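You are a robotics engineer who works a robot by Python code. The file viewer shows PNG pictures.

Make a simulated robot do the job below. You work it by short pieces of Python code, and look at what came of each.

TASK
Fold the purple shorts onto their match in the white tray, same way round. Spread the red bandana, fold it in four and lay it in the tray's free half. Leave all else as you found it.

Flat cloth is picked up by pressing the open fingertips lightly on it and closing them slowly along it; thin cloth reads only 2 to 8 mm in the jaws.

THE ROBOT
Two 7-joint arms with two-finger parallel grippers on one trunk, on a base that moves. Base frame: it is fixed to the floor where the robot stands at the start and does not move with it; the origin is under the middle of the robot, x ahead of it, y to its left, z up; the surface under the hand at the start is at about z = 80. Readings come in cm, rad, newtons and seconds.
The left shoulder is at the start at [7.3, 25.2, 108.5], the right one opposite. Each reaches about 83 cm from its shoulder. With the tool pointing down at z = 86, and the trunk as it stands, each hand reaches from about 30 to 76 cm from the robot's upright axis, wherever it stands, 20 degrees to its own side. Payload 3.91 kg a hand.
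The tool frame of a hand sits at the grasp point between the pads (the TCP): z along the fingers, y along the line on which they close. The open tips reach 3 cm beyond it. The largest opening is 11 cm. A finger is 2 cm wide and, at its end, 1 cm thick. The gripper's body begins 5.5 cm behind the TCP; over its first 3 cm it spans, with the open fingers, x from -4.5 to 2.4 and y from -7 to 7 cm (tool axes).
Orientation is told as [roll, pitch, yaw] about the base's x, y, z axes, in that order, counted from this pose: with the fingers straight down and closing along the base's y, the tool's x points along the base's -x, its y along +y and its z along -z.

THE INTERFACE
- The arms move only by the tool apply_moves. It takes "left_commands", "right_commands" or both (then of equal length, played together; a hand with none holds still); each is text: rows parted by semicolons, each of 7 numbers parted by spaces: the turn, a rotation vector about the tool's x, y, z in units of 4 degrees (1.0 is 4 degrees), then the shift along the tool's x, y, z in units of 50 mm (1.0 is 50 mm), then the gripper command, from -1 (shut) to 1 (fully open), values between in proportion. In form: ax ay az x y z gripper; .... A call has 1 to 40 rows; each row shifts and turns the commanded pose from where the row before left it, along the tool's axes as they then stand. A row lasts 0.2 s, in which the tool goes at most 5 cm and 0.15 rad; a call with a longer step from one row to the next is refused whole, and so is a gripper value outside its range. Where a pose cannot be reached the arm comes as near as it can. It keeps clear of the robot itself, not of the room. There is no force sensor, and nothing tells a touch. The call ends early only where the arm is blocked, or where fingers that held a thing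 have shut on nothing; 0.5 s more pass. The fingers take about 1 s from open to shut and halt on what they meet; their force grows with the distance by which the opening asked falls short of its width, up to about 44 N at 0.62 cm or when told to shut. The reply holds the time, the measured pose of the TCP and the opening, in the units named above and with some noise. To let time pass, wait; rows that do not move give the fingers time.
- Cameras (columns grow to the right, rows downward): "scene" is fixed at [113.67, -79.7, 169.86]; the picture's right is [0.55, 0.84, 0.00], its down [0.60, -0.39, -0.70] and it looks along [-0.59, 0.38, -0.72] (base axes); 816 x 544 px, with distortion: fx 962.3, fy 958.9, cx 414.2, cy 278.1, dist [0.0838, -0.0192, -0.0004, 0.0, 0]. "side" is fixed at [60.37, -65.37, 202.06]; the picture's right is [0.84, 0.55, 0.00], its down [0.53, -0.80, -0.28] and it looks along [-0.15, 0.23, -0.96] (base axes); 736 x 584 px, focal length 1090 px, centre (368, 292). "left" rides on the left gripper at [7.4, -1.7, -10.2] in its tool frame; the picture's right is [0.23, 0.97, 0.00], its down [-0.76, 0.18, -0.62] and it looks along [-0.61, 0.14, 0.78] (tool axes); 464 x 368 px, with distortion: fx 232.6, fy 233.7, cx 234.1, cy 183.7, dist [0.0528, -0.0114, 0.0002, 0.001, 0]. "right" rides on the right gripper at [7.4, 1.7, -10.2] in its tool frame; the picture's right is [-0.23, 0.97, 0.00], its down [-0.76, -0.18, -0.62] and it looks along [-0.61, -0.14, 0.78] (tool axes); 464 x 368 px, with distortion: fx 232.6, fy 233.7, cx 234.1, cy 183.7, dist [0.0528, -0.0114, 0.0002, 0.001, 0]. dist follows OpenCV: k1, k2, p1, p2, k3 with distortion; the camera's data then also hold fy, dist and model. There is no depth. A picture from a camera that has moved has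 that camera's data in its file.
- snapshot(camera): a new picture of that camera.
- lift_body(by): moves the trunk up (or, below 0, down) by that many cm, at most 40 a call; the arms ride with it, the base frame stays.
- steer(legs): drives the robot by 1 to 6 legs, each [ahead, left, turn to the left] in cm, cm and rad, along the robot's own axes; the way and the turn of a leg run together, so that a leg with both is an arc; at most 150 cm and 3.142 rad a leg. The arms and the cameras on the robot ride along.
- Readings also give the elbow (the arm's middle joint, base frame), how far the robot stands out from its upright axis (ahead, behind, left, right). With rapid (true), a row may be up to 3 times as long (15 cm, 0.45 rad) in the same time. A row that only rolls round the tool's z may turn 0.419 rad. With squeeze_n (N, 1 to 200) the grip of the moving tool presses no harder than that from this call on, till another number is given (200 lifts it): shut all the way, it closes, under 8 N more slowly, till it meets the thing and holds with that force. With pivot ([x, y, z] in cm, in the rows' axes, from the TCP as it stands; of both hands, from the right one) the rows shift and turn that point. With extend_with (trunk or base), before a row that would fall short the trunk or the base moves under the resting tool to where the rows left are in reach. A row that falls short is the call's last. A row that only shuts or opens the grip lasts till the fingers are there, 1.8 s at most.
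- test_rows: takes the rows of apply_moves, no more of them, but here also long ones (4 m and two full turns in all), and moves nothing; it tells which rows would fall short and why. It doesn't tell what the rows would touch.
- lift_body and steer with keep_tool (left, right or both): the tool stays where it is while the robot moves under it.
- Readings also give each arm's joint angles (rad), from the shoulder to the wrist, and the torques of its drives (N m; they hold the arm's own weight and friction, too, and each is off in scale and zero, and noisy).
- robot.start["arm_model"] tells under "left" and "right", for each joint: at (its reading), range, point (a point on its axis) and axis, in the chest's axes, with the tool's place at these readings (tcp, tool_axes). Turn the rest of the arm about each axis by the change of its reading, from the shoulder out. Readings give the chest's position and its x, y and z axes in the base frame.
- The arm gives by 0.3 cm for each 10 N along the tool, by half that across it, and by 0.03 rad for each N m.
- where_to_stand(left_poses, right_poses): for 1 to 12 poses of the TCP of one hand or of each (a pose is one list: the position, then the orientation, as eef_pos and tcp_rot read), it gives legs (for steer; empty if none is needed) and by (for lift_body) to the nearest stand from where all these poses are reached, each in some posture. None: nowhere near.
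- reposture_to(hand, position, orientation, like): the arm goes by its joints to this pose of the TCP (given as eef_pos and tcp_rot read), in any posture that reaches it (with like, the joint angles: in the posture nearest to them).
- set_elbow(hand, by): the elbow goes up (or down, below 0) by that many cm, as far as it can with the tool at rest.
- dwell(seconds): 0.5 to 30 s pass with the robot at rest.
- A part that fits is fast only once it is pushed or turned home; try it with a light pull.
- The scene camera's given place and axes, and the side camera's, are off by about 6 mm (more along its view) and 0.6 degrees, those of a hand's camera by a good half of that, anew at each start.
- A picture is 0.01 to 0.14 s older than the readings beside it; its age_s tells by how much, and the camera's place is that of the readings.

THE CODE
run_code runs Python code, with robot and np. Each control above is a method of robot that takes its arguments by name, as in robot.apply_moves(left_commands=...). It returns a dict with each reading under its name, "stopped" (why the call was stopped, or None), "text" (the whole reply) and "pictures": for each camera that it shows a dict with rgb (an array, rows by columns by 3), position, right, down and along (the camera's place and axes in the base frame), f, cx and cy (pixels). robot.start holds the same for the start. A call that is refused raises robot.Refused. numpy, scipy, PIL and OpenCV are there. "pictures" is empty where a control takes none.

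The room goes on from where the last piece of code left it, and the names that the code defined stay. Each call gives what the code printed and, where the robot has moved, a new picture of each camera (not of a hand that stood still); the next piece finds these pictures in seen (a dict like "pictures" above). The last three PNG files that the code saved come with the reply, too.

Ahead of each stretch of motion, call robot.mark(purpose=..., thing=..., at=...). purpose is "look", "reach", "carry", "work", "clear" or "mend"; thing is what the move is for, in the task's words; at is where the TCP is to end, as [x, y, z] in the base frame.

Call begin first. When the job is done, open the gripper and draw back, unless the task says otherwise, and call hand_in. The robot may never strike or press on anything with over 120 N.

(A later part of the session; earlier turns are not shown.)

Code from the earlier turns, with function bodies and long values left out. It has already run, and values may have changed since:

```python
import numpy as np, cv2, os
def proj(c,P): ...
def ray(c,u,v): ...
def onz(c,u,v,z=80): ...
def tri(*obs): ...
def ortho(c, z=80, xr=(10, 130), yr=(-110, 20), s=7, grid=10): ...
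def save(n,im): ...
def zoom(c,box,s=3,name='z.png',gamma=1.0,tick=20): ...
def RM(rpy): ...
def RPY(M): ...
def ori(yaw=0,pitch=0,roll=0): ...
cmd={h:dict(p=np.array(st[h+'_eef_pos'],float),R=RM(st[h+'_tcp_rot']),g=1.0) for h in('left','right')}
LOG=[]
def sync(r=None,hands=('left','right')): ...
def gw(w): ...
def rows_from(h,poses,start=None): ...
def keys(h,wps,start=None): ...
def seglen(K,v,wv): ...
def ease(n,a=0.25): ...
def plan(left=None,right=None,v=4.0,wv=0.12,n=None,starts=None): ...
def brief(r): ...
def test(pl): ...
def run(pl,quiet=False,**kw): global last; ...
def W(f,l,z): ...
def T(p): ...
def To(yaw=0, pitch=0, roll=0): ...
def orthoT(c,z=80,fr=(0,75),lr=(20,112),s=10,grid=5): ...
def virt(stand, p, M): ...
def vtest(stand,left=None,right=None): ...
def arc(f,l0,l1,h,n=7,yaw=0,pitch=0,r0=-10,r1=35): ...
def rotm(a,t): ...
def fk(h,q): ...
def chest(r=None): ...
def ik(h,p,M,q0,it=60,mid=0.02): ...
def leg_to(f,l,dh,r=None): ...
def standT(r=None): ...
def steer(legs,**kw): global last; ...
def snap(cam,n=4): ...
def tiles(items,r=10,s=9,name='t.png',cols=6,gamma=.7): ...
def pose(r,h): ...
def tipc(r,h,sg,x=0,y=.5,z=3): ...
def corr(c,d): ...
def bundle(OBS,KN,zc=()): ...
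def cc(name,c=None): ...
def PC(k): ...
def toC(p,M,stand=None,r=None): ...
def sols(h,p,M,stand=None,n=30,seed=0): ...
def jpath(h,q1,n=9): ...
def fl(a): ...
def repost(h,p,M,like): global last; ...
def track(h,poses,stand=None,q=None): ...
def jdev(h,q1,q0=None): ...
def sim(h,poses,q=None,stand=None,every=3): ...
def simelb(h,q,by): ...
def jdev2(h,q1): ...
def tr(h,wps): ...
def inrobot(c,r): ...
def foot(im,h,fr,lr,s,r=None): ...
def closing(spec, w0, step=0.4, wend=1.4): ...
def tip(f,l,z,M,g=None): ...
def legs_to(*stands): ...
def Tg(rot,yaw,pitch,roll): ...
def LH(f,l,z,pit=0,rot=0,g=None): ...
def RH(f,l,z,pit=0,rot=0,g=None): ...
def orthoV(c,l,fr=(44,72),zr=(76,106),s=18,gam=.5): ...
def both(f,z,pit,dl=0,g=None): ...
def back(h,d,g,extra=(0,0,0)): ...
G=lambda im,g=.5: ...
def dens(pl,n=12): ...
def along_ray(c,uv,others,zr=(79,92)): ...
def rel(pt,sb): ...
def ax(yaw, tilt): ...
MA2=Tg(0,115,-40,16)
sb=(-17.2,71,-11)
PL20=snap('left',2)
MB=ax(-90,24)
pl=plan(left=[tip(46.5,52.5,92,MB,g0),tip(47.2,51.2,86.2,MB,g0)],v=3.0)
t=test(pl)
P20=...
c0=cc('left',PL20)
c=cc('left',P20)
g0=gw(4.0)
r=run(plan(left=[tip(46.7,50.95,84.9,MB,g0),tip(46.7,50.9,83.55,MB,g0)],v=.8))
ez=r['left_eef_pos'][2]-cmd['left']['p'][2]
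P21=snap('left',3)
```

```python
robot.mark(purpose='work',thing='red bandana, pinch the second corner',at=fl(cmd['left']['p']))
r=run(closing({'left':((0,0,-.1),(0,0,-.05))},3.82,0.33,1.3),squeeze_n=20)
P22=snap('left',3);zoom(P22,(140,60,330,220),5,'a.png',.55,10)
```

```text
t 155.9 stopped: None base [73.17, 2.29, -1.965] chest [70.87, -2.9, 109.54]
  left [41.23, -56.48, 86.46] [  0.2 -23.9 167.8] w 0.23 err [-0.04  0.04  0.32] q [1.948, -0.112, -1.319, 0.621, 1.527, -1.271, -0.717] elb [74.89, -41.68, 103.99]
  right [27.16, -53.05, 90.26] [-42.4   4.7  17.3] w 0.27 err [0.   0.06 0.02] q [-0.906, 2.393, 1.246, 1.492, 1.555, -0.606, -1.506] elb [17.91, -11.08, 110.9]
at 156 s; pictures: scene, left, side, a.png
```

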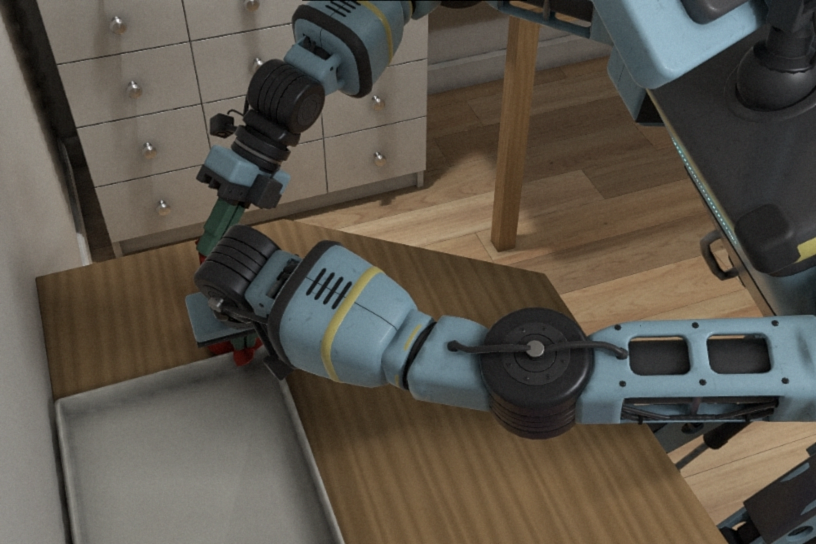

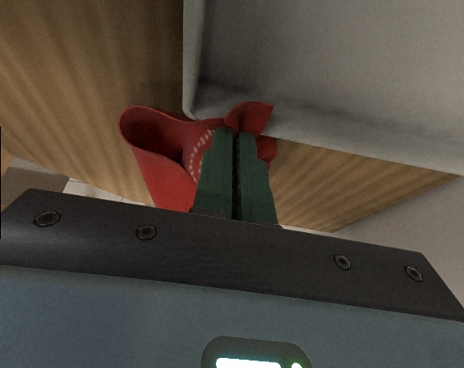

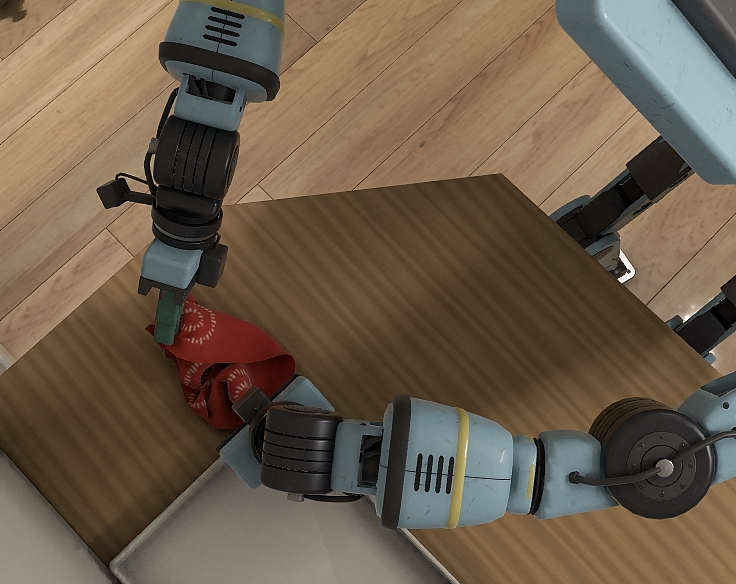

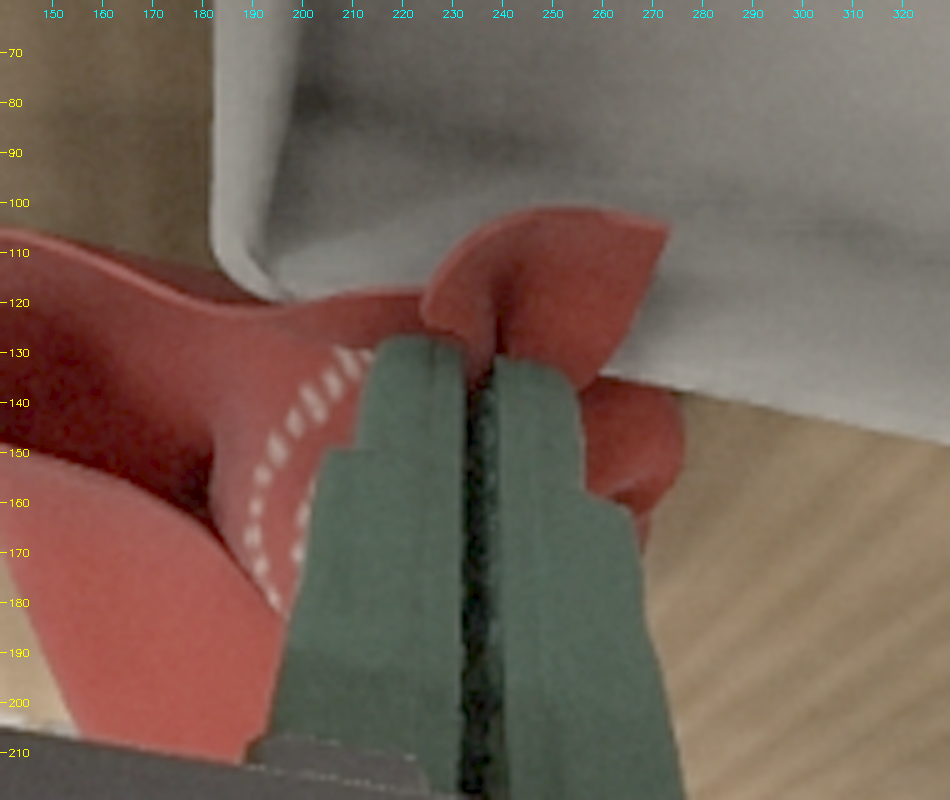

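```python
def LB(f,l,z,pit=0,ro=-22,rot=0,g=None): return tip(f,l,z,Tg(rot,-90,pit,ro),g)
def RB(f,l,z,pit=0,ro=22,rot=0,g=None): return tip(f,l,z,Tg(rot,90,pit,ro),g)
Lw=[LB(46,52.5,90,-8,-24),LB(41,61,102,-25),LB(35,71.2,115,-35)]
Rw=[tip(47,38,93,Tg(0,108,-38,18)),RB(41,41,103,-36),RB(35,48.7,115,-35)]
pl=plan(left=Lw,right=Rw,v=3.0);t=test(pl)
if 'every row' in t['text']:
    robot.mark(purpose='work',thing='red bandana, spread',at=fl(Lw[-1][0]))
    r=run(pl)
```

```text
every row is in reach
t 159.9 stopped: None base [73.17, 2.29, -1.965] chest [70.84, -2.97, 109.45]
  left [63.79, -47.68, 117.32] [ 37.  -17.7 155. ] w 0.23 err [-0.01  0.03  0.04] q [2.407, 0.642, -1.148, 1.988, 1.461, -1.604, -0.147] elb [99.6, -45.71, 117.9]
  right [39.61, -42.53, 117.23] [-37.4 -18.    1.2] w 0.27 err [ 0.02  0.04 -0.05] q [-0.384, 2.354, 1.435, 1.792, 1.92, -1.093, -0.824] elb [19.19, -5.71, 123.6]
at 160 s; pictures: scene, right, left, side
```

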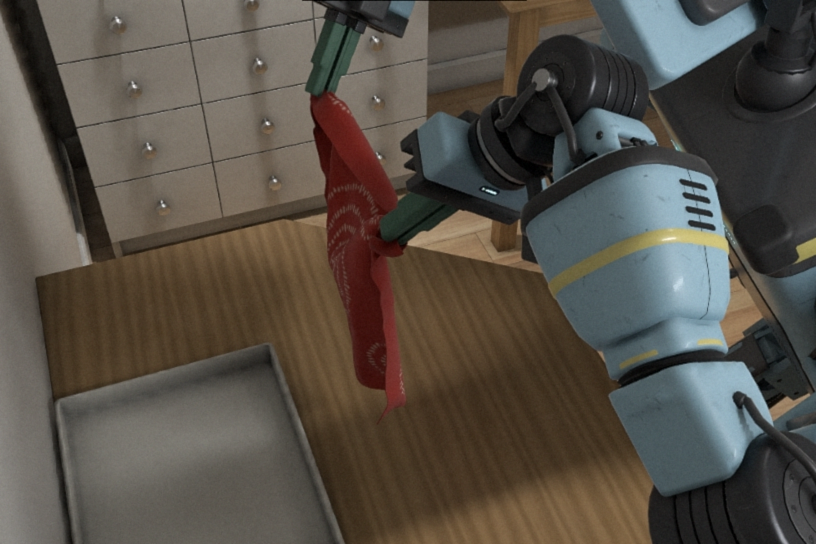

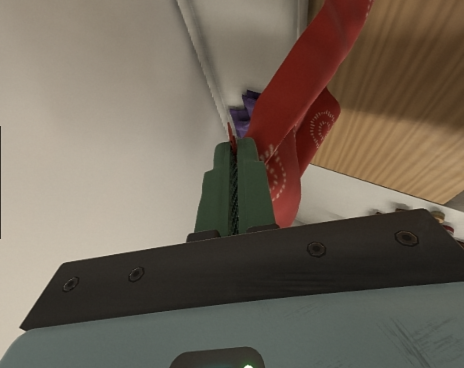

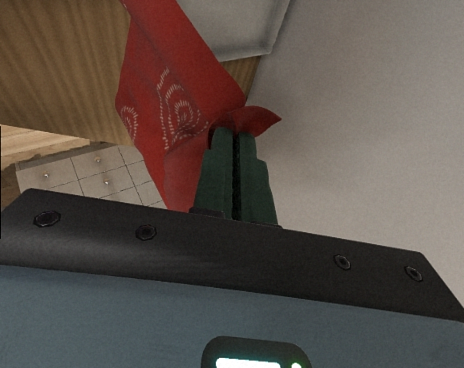

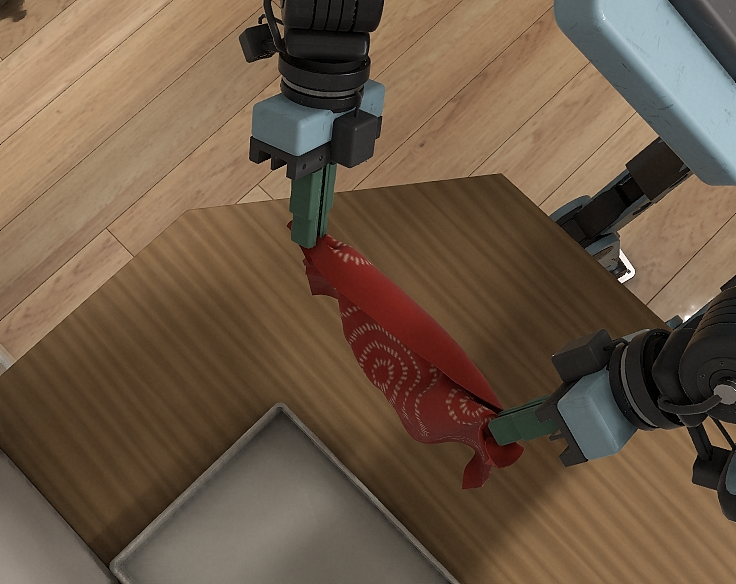

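```python
P23={k:snap(k,2) for k in('right','left','scene','side')};C={k:cc(k,v) for k,v in P23.items()}
save('a.png',np.hstack([zoom(P23['scene'],(290,70,430,430),3,None,.6),zoom(P23['side'],(270,170,550,530),3,None,.6)]))
save('b.png',np.hstack([zoom(P23['right'],(210,0,400,240),3,None,.55),zoom(P23['left'],(100,0,300,240),3,None,.55)]))
p,e=tri((C['scene'],378,422),(C['side'],462,489));print(T(p),e)
```

```text
[37.28735634 72.20260717 90.13600913] [0.12991101462372215, 0.12991101462370558]
at 163 s; pictures: a.png, b.png
```

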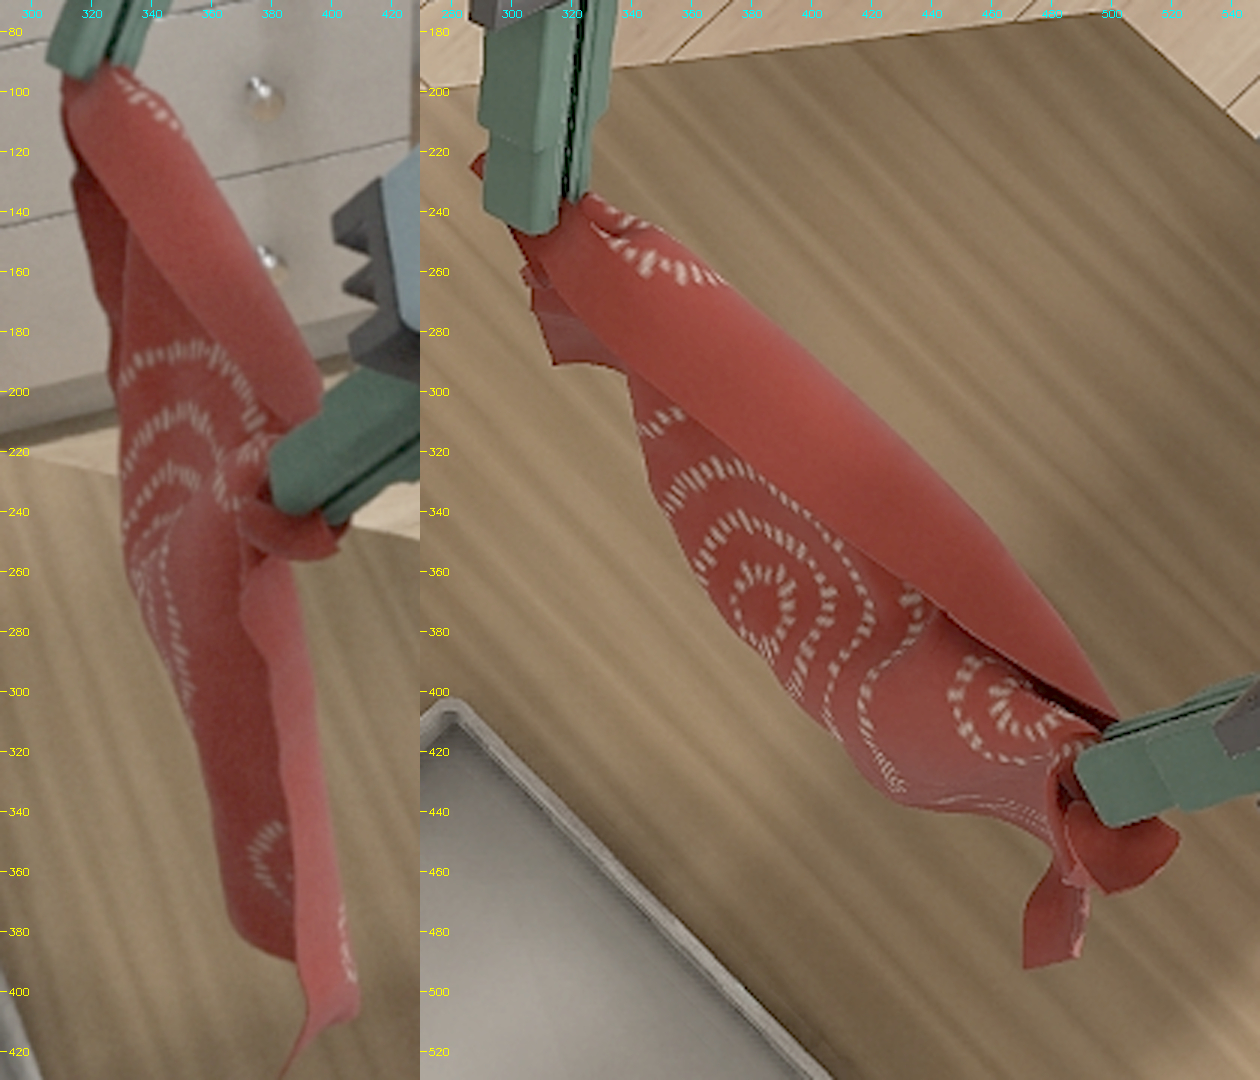

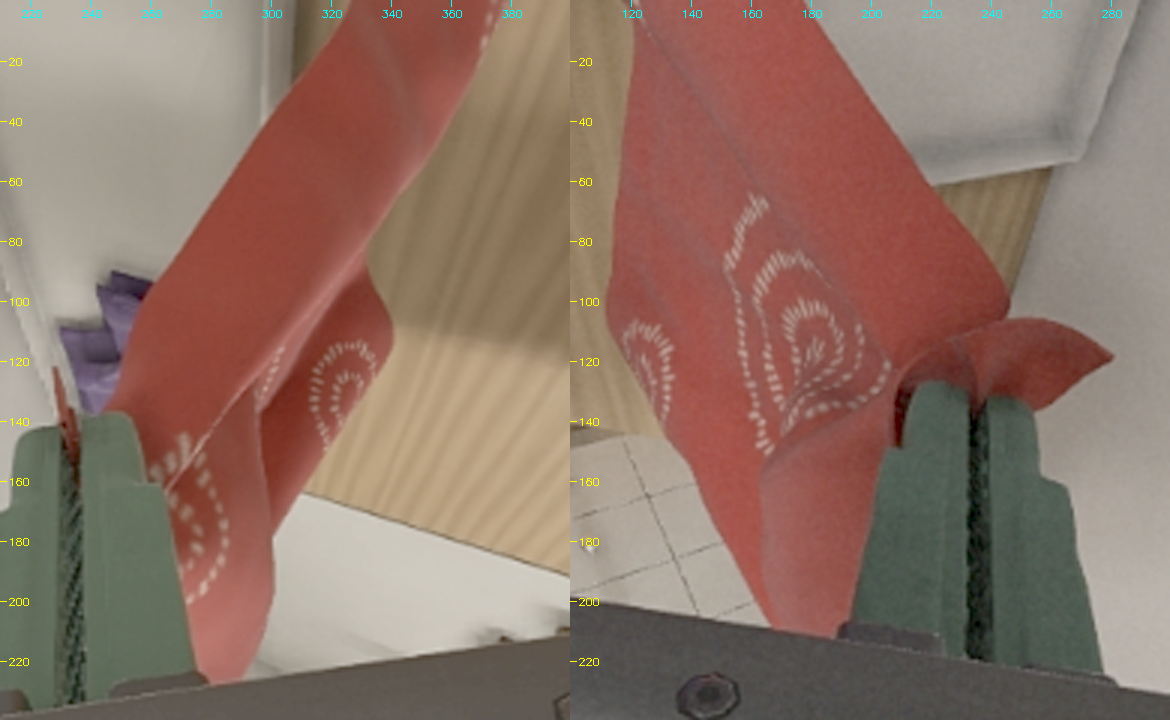

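```python
LC=67.0;HW=11.75
def bb(f,z,pit,hw=HW,g=None,lc=None): 
    lc=LC if lc is None else lc
    return LB(f,lc+hw,z,pit,g=g),RB(f,lc-hw,z,pit,g=g)
path=[bb(39.5,112,-35),bb(40,107,-38),bb(34,101,-40),bb(26,93.5,-38),bb(18,87.3,-32),bb(13,83.6,-26),bb(10.8,82.4,-22)]
ext=[bb(6,82.4,-10),bb(8,92,-10)]
for sb in[(-26,71,0),(-27,71,2),(-28,72,2)]:
    print(sb,vtest(sb,left=[w[0][:2] for w in path+ext],right=[w[1][:2] for w in path+ext])[:300]);track('right',[path[0][1][:2],path[-1][1][:2]],sb)
```

```text
(-26, 71, 0) left hand would fall short: row 6, 7, 8, 9 (row 6: joint 4 at its end (1 is at the shoulder); short by 1.0 cm and 0.017 rad; the last pose is in reach with the trunk moved by -5.0 cm; with extend_with the robot looks for a place from which the rows are in reach)
right hand would fall short: row 6, 7
   [ 37.9  54.1 114.3] [-0.47  2.46  1.35  1.52  1.84 -1.04 -0.84] err 0.00
   [ 9.8 54.1 85. ] [-0.54  2.19  0.69  2.47  0.77 -0.77  0.28] err 10.62
(-27, 71, 2) right hand would fall short: row 6, 7, 8, 9 (row 6: joint 4 at its end (1 is at the shoulder); short by 4.5 cm and 0.07 rad; the last pose is in reach with the trunk moved by 10.0 cm; with extend_with the robot looks for a place from which the rows are in reach)
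   [ 37.9  54.1 114.3] [-0.46  2.42  1.33  1.51  1.84 -1.05 -0.85] err 0.00
   [ 9.8 54.1 85. ] [-0.5   2.15  0.65  2.47  0.77 -0.76  0.26] err 10.34
(-28, 72, 2) right hand would fall short: row 6, 7, 8, 9 (row 6: joint 4 at its end (1 is at the shoulder); short by 2.1 cm and 0.035 rad; the last pose is in reach with the trunk moved by -10.0 cm; with extend_with the robot looks for a place from which the rows are in reach)
   [ 37.9  54.1 114.3] [-0.48  2.43  1.33  1.47  1.85 -1.05 -0.9 ] err 0.00
   [ 9.8 54.1 85. ] [-0.48  2.12  0.63  2.47  0.82 -0.73  0.19] err 7.74
at 163 s; pictures: scene, side
```

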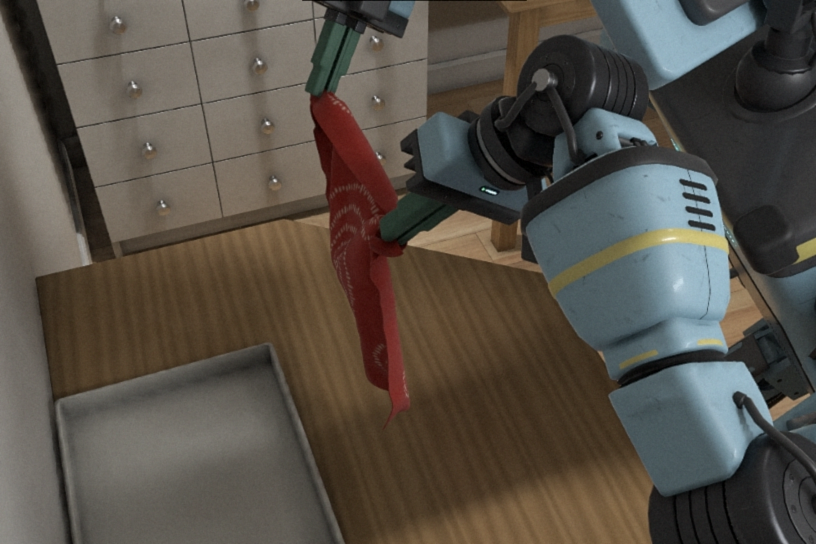

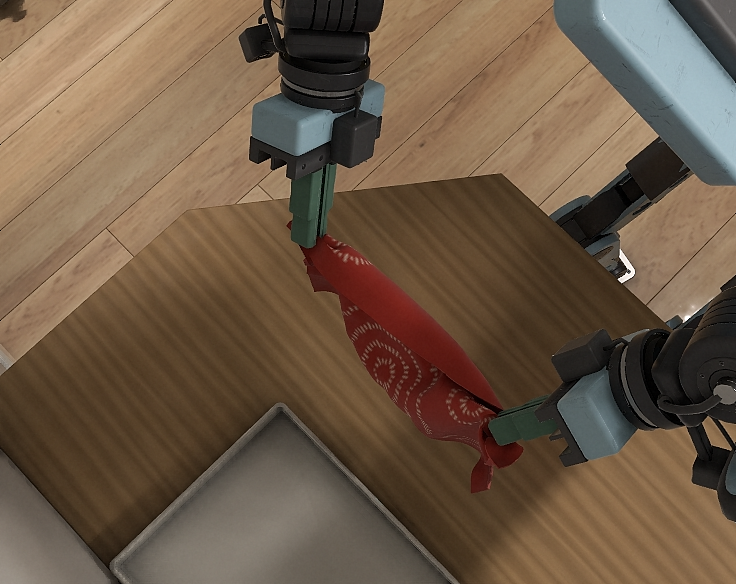

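```python
path=[bb(39,112,-46),bb(39.5,107,-48),bb(34,101,-45),bb(26,93.5,-38),bb(18,87.3,-28),bb(13,83.6,-19),bb(10.8,82.4,-15)]
ext=[bb(6.5,82.4,-3),bb(10,92,-8)]
sb=(-31.5,71,1)
tx=vtest(sb,left=[w[0][:2] for w in path+ext],right=[w[1][:2] for w in path+ext]);print(tx[:500]);track('right',[path[0][1][:2],path[1][1][:2],path[-1][1][:2],ext[0][1][:2]],sb)
if 'every row' in tx:
    robot.mark(purpose='work',thing='red bandana, spread',at=fl(path[-1][0][0]))
    r=steer([leg_to(*sb)])
    if not r['stopped']:
        pl=plan(left=[path[0][0]],right=[path[0][1]],v=2.2);t=test(pl)
        if 'every row' in t['text']: r=run(pl);print(r['left_joint torques'],r['right_joint torques'])
```

```text
every row is in reach
   [ 37.   54.1 113.9] [-0.5   2.46  1.3   1.49  1.68 -0.85 -0.85] err 0.00
   [ 37.4  54.1 108.9] [-0.55  2.43  1.22  1.57  1.55 -0.71 -0.75] err 0.00
   [10.1 54.1 85.1] [-0.55  2.23  0.77  2.37  1.22 -0.67 -0.07] err 0.00
   [ 6.4 54.1 85.2] [-0.54  2.22  0.78  2.37  1.55 -0.71 -0.24] err 0.00
t 164.8 stopped: None base [76.18, 16.17, -1.769] chest [74.86, 10.74, 109.44]
  left [76.7, -34.5, 117.38] [ 37.1 -17.7 166.3] w 0.23 err [0. 0. 0.] q [2.407, 0.642, -1.148, 1.988, 1.461, -1.604, -0.147] elb [111.39, -25.6, 117.89]
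  right [51.97, -34.24, 117.32] [-37.1 -17.6  12.4] w 0.27 err [0. 0. 0.] q [-0.382, 2.36, 1.435, 1.785, 1.923, -1.101, -0.827] elb [24.8, -2.18, 123.7]
(array([-31.66,  71.15]), np.float64(0.64)) [array([ 17.8 ,  82.2 , 117.38]), array([ 22.69,  57.95, 117.32])]
every row is in reach
t 168.3 stopped: None base [76.18, 16.21, -1.769] chest [74.86, 10.69, 109.47]
  left [70.49, -52.82, 113.8] [ 47.9 -15.3 151.9] w 0.23 err [ 0.05 -0.02 -0.13] q [2.236, 0.447, -1.216, 1.396, 1.253, -1.201, -0.775] elb [104.81, -28.51, 113.39]
  right [45.2, -47.46, 113.94] [-48.  -14.9   4.2] w 0.27 err [-0.05 -0.02  0.01] q [-0.527, 2.466, 1.33, 1.47, 1.677, -0.864, -0.867] elb [26.8, -6.6, 121.29]
[18.62, 0.65, 7.37, -0.83, -0.35, 0.38, 0.01] [15.99, 3.46, 9.21, -4.48, -0.46, 0.5, 0.04]
at 169 s; pictures: scene, right, left, side
```

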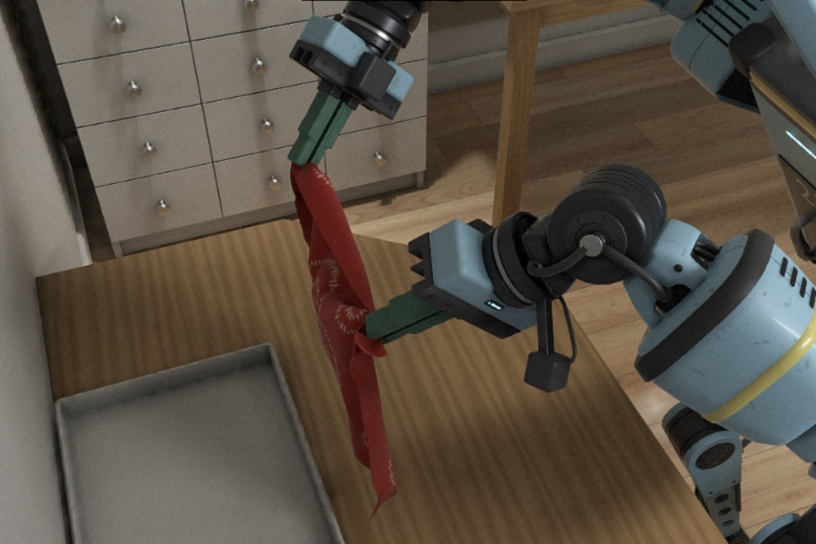

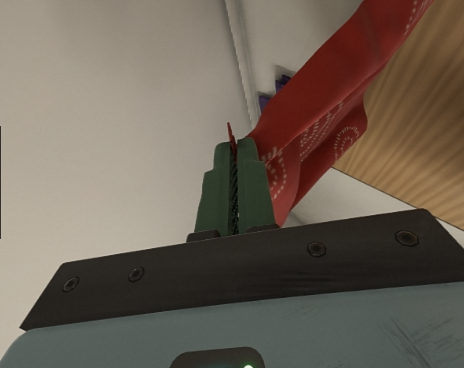

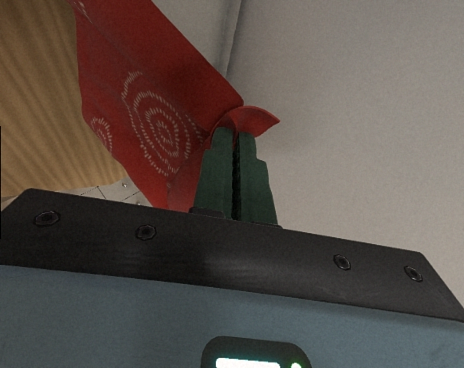

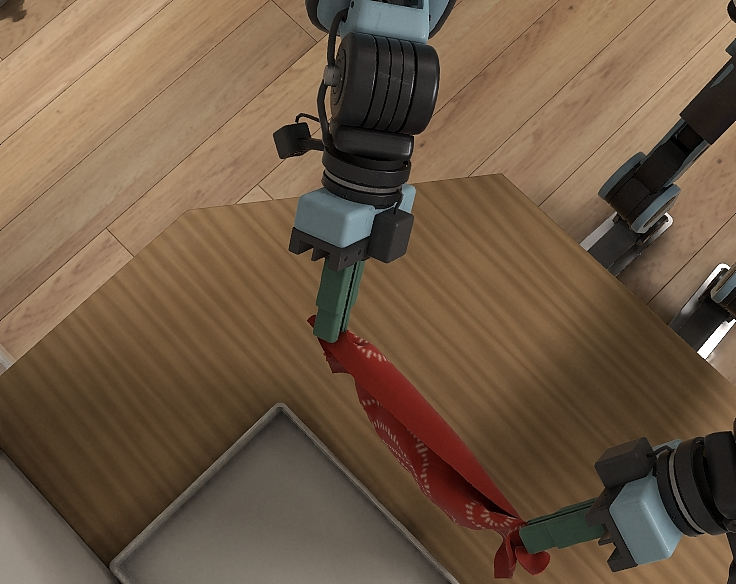

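```python
C={k:cc(k) for k in('scene','side')}
p,e=tri((C['scene'],372,517),(C['side'],495,578));pc=T(p);print(pc,e)
if 85<pc[2]<89.5 and pc[0]<43:
    path=[bb(40,106.8,-48),bb(34.5,101.5,-45),bb(26,94.3,-38),bb(18,88,-28),bb(13.3,84.2,-19),bb(11.2,82.8,-15)]
    pl=plan(left=[w[0] for w in path],right=[w[1] for w in path],v=2.2);t=test(pl)
    if 'every row' in t['text']: r=run(pl)
```

```text
[40.98883281 80.75203884 87.25398511] [0.14591327006703111, 0.14591327006704233]
every row is in reach
t 175.2 stopped: None base [76.18, 16.21, -1.769] chest [74.85, 10.71, 109.49]
  left [75.98, -26.92, 85.57] [ 16.2 -21.2 161.8] w 0.23 err [ 0.03 -0.06  0.08] q [1.784, 0.759, -1.424, 2.272, 1.126, -1.25, -0.127] elb [114.7, -24.39, 100.51]
  right [50.74, -21.47, 85.5] [-16.  -21.2  -6.2] w 0.27 err [-0.02  0.03  0.01] q [-0.752, 2.143, 1.028, 2.342, 1.267, -0.82, -0.182] elb [19.82, -0.27, 112.61]
at 175 s; pictures: scene, right, left, side
```

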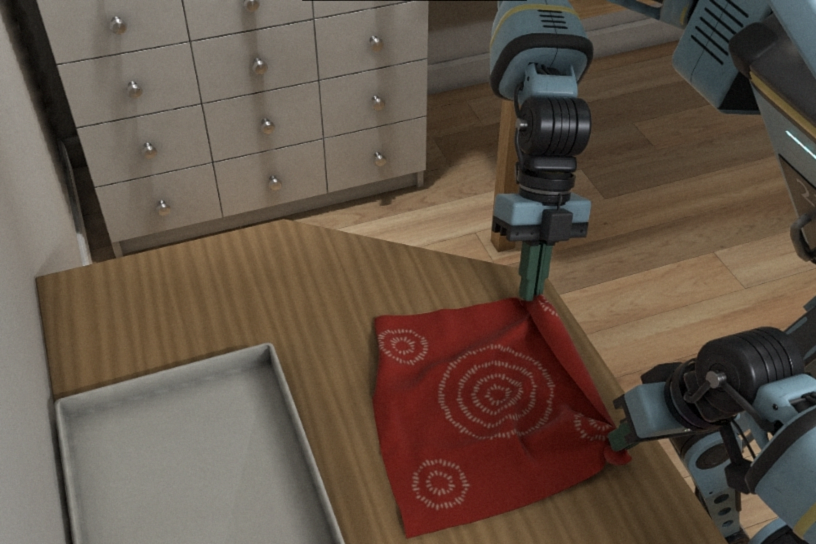

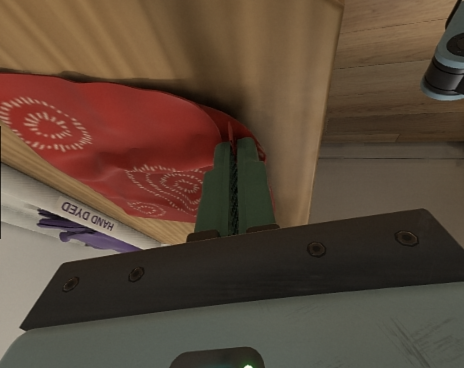

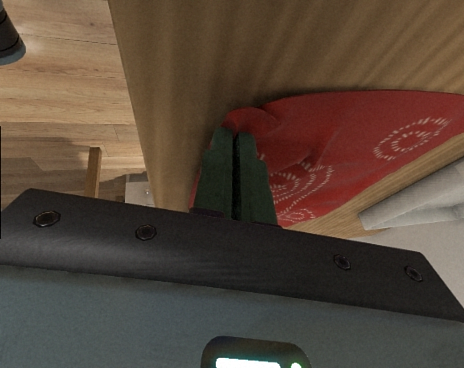

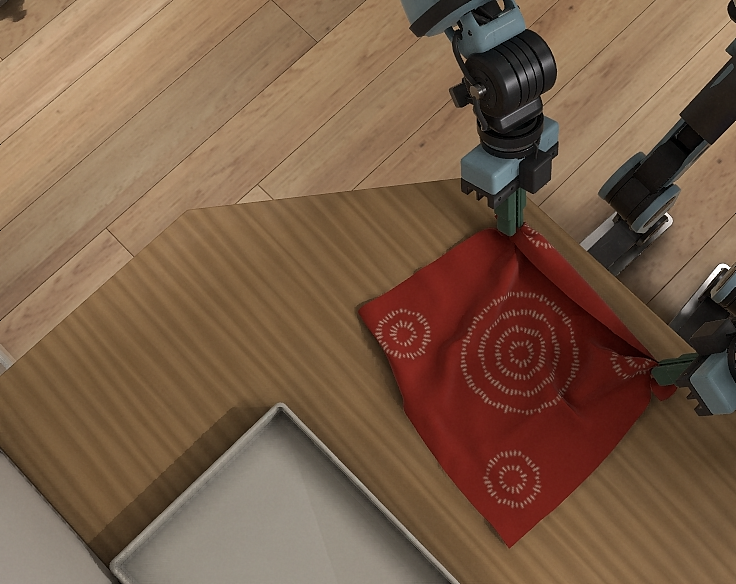

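```python
P24={k:snap(k,3) for k in('scene','side')};C={k:cc(k,v) for k,v in P24.items()}
save('o1.png',G(np.hstack([orthoT(C[k],80.3,(2,42),(47,87),16,2) for k in('side','scene')]),.7))
zoom(P24['side'],(470,200,700,430),4,'a.png',.65);zoom(P24['scene'],(480,270,660,480),4,'b.png',.65)
```

```text
at 175 s; pictures: o1.png, a.png, b.png
```

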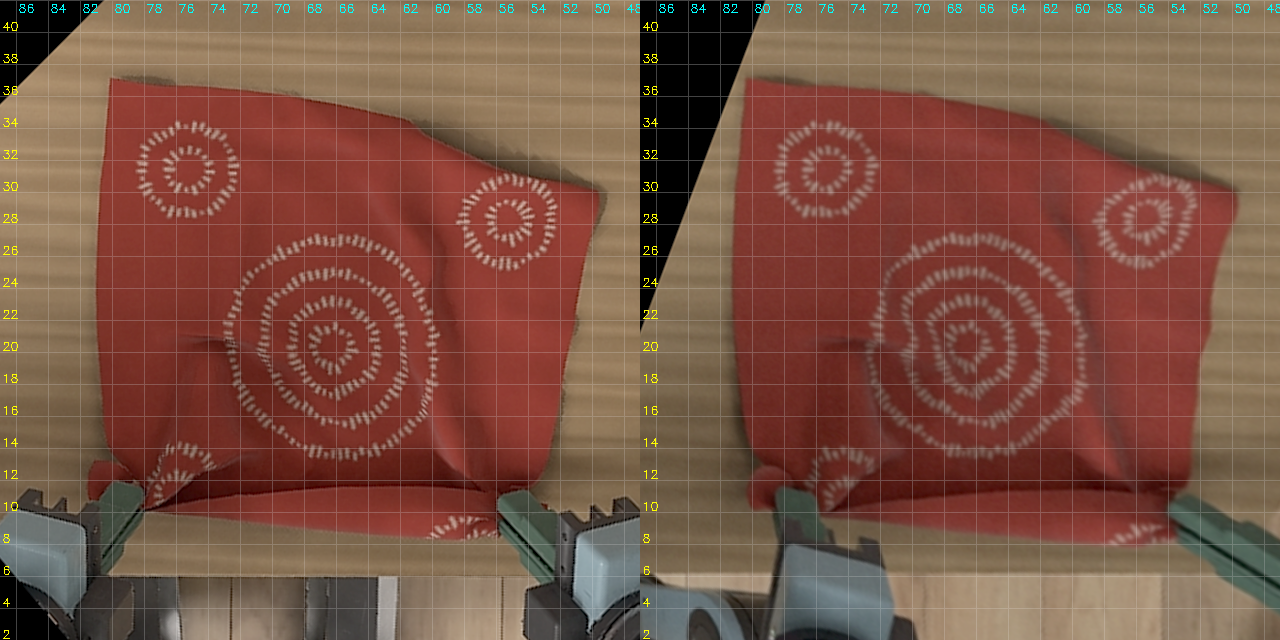

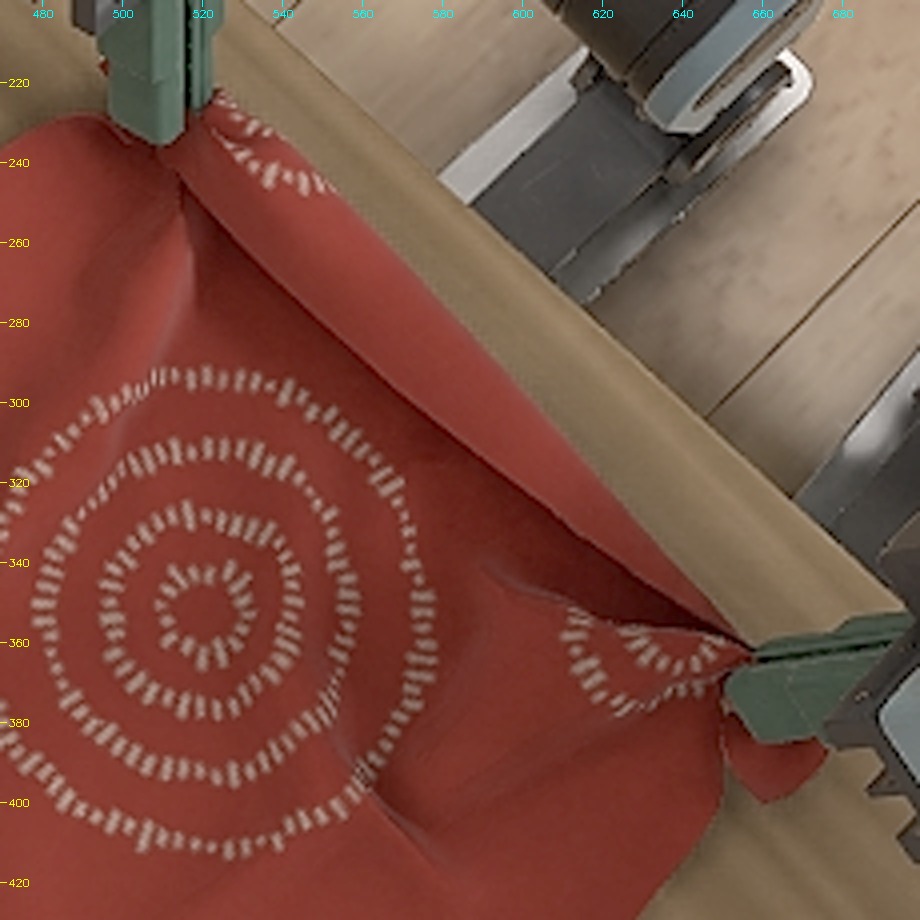

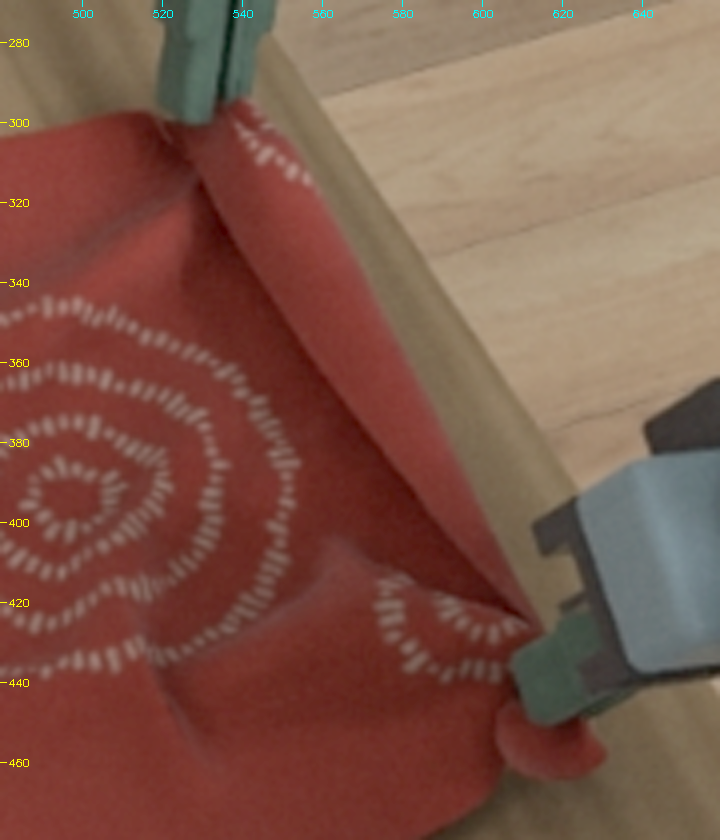

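```python
P24['right']=snap('right',4);C['right']=cc('right',P24['right'])
save('a.png',np.hstack([zoom(P24['side'],(345,270,455,430),5,None,.6,10),zoom(P24['scene'],(355,290,465,450),5,None,.6,10)]))
zoom(P24['right'],(0,50,280,240),4,'b.png',.55,10)
for n,o in[('corner',((C['scene'],375,317),(C['side'],357,306))),('medR',((C['scene'],403,346),(C['side'],403,334),(C['right'],44,123))),('medL',((C['scene'],440,484),(C['side'],513,480))),('ctr',((C['scene'],497,393),(C['side'],521,353))),('cornerL',((C['scene'],405,537),(C['side'],510,547)))]:
    p,e=tri(*o);print(n,T(p).round(2),np.round(e,2))
```

```text
corner [29.66 49.05 79.57] [0.09 0.09]
medR [28.37 55.13 80.18] [0.28 0.16 0.43]
medL [31.4  75.47 80.09] [0.04 0.04]
ctr [20.35 66.3  80.2 ] [0.02 0.02]
cornerL [37.08 80.14 80.13] [0.12 0.12]
at 175 s; pictures: a.png, b.png
```

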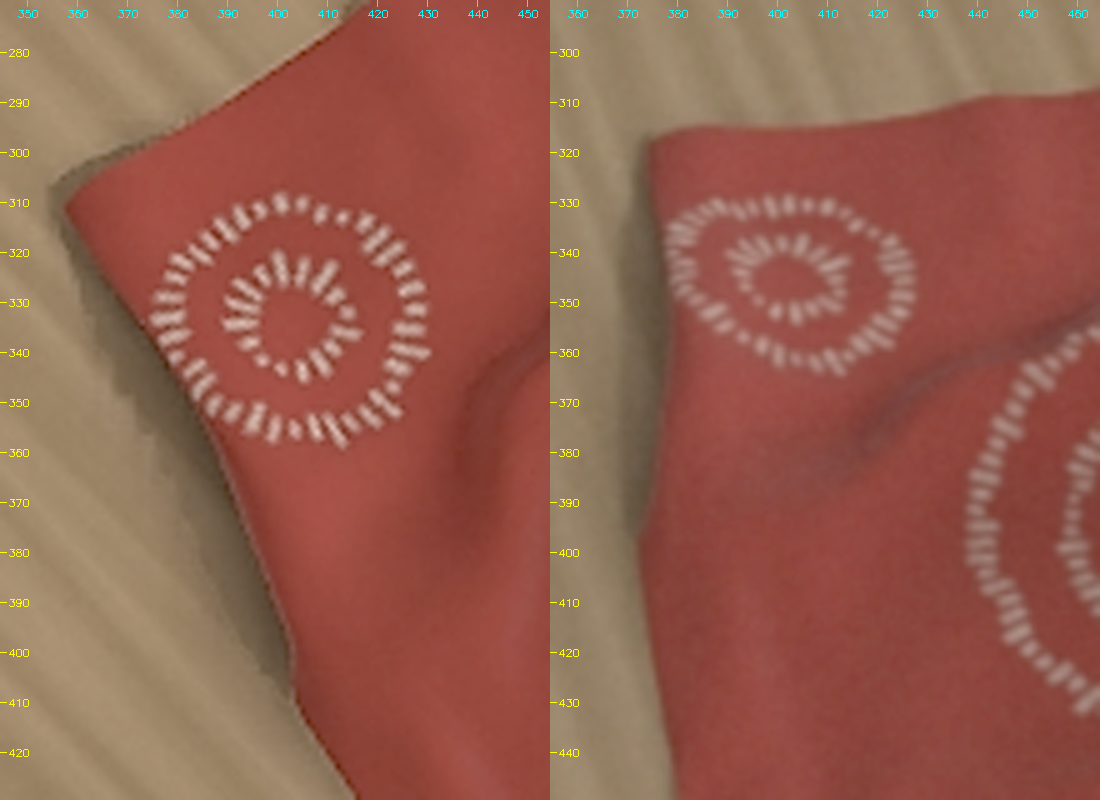

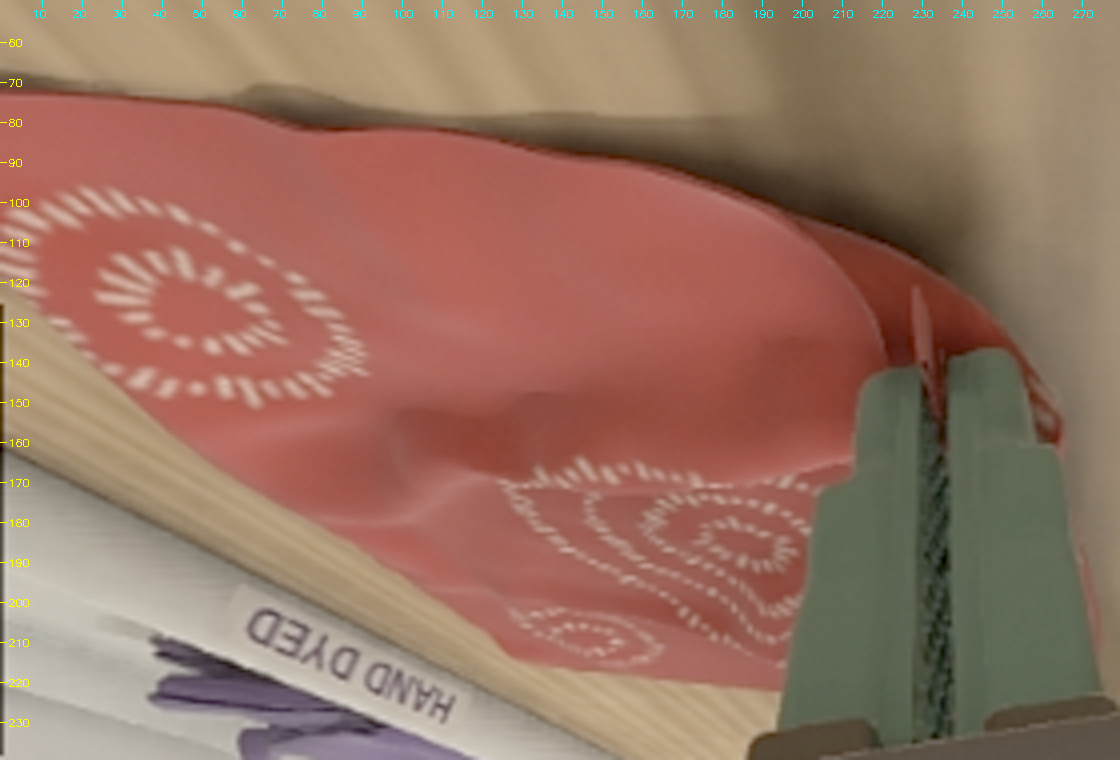

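```python
def bb2(f,z,pit,rot=0,hw=HW,g=None,lc=None,dz=0):
    lc=LC if lc is None else lc;a=np.radians(rot)
    return LB(f-hw*np.sin(a),lc+hw*np.cos(a),z-dz,pit,rot=rot,g=g),RB(f+hw*np.sin(a),lc-hw*np.cos(a),z+dz,pit,rot=rot,g=g)
path=[bb2(16,91,-24,2),bb2(27,104,-38,4),bb2(38,113,-48,5)]
pl=plan(left=[w[0] for w in path],right=[w[1] for w in path],v=3.0);t=test(pl)
if 'every row' in t['text']:
    robot.mark(purpose='mend',thing='red bandana, corner tucked under',at=fl(path[-1][0][0]))
    r=run(pl)
    P25={k:snap(k,1) for k in('right','left','scene','side')}
    save('a.png',np.hstack([zoom(P25['scene'],(250,130,430,530),3,None,.6,10),zoom(P25['side'],(270,280,470,580),4,None,.6,10)]))
```

```text
every row is in reach
t 179.1 stopped: None base [76.18, 16.21, -1.769] chest [74.83, 10.65, 109.16]
  left [70.6, -50.71, 114.86] [ 50.2 -14.6 156.1] w 0.23 err [-0.07 -0.09 -0.  ] q [2.274, 0.469, -1.239, 1.52, 1.162, -1.248, -0.593] elb [105.51, -28.2, 114.11]
  right [45.14, -47.47, 114.86] [-49.8 -14.6   9.5] w 0.27 err [ 0.03  0.01 -0.  ] q [-0.541, 2.45, 1.375, 1.443, 1.747, -0.859, -1.016] elb [26.37, -6.49, 120.48]
at 181 s; pictures: scene, right, left, side, a.png
```

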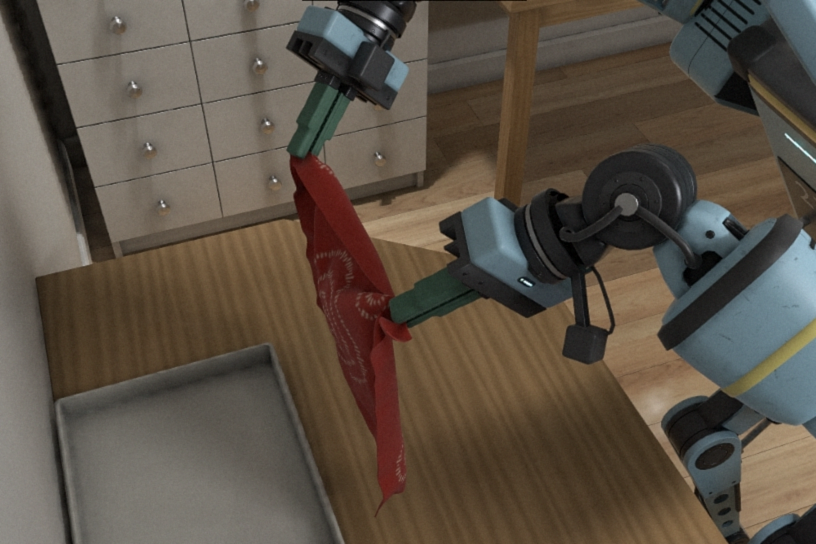

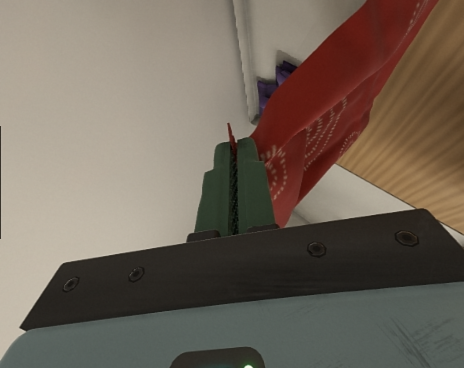

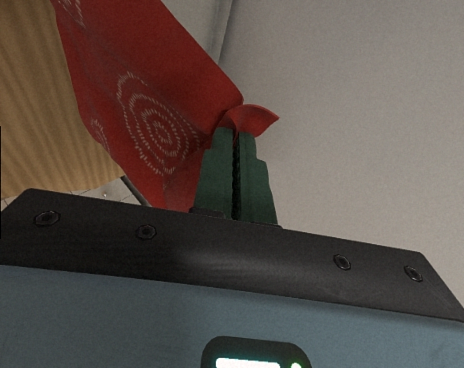

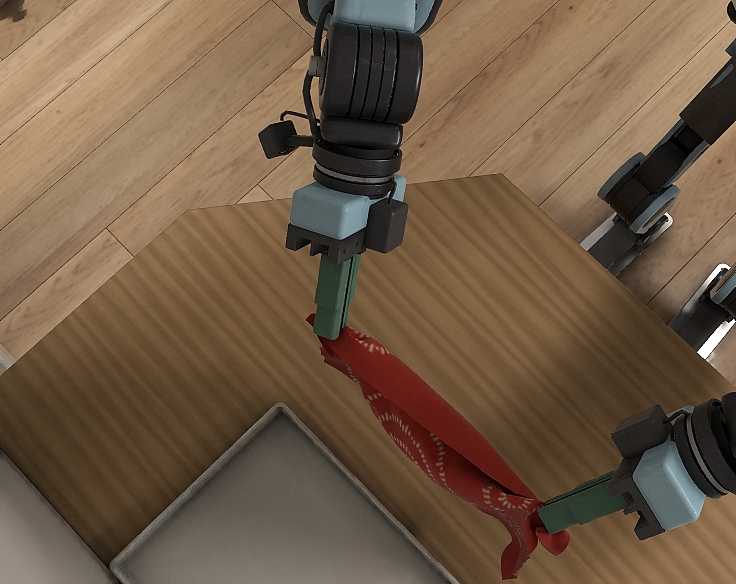

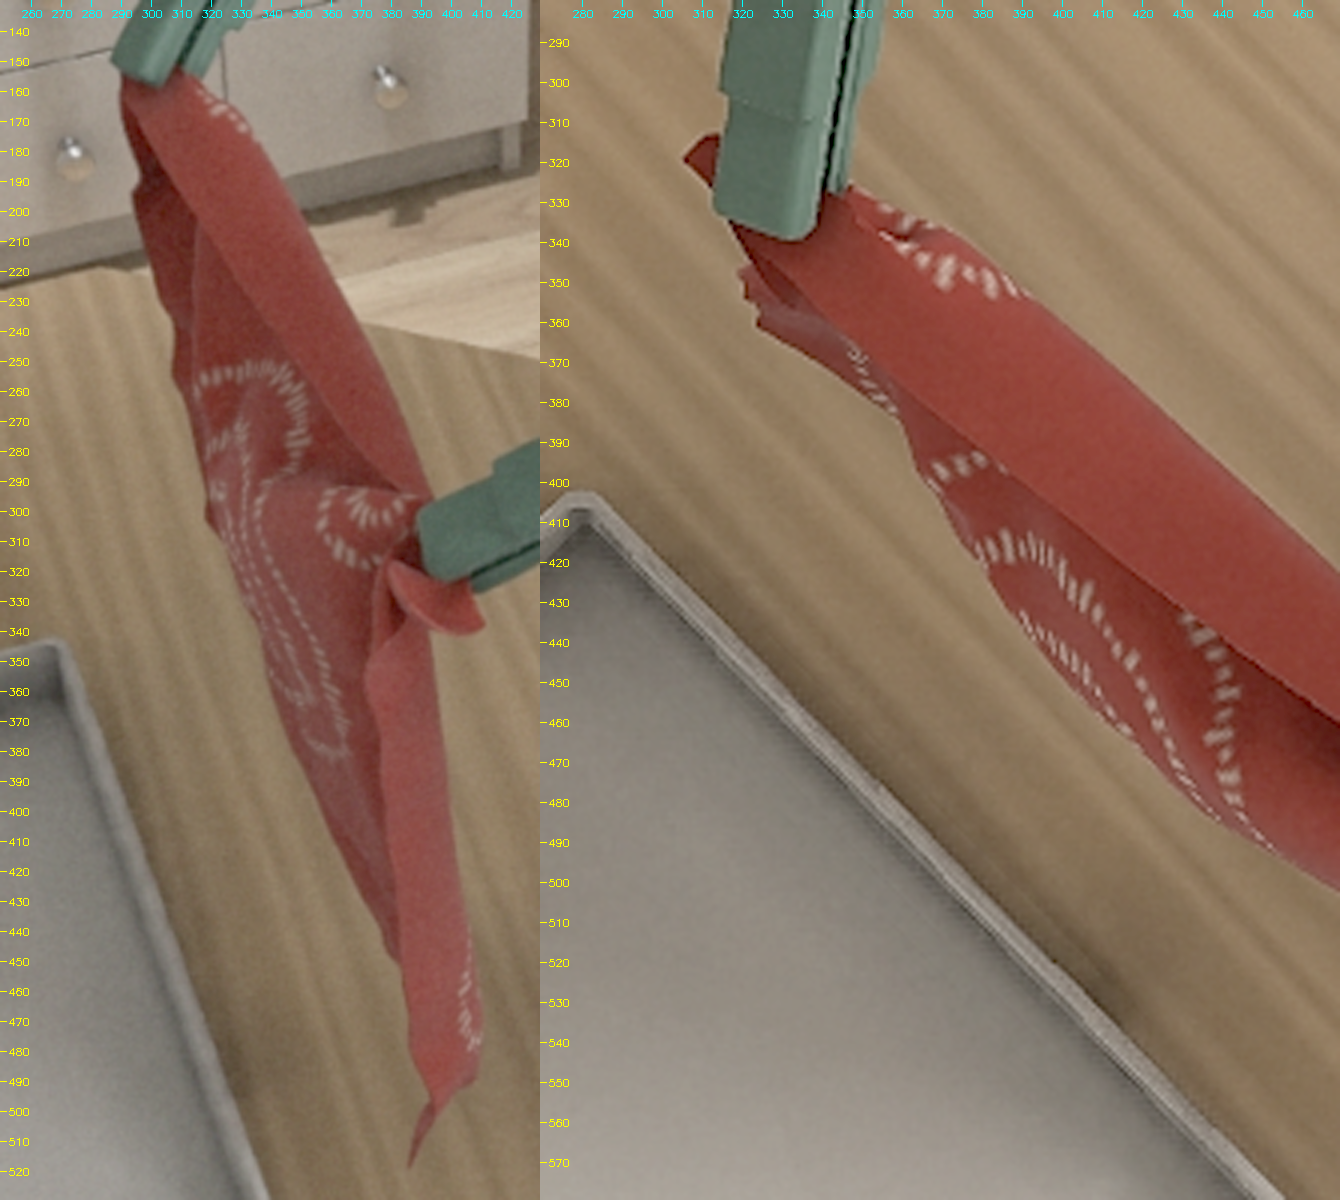

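```python
P26={k:snap(k,4) for k in('left','right')};C={k:cc(k,v) for k,v in P26.items()};C['side']=cc('side',P25['side']);C['scene']=cc('scene',P25['scene'])
save('a.png',np.hstack([zoom(P26['left'],(50,40,170,200),5,None,.5,10),zoom(P23['left'],(80,30,200,190),5,None,.5,10)]))
zoom(P26['right'],(300,0,464,170),5,'b.png',.5,10)
for uv in[(77,105),(84,125),(93,140)]:
    o,rr=ray(C['left'],*uv);o,rr=T(o),T(rr);print(uv,[(o+rr*(l-o[1])/rr[1]).round(1).tolist() for l in(52,54,56,60)])
print(T(tri((C['scene'],318,303),(C['side'],324,361))[0]))
```

```text
(77, 105) [[38.7, 52.0, 77.4], [38.1, 54.0, 79.6], [37.5, 56.0, 81.8], [36.4, 60.0, 86.2]]
(84, 125) [[37.4, 52.0, 82.4], [36.9, 54.0, 84.4], [36.4, 56.0, 86.3], [35.4, 60.0, 90.1]]
(93, 140) [[36.9, 52.0, 86.2], [36.5, 54.0, 87.9], [36.0, 56.0, 89.7], [35.0, 60.0, 93.1]]
[37.86978425 52.65249897 88.87037454]
at 181 s; pictures: a.png, b.png
```

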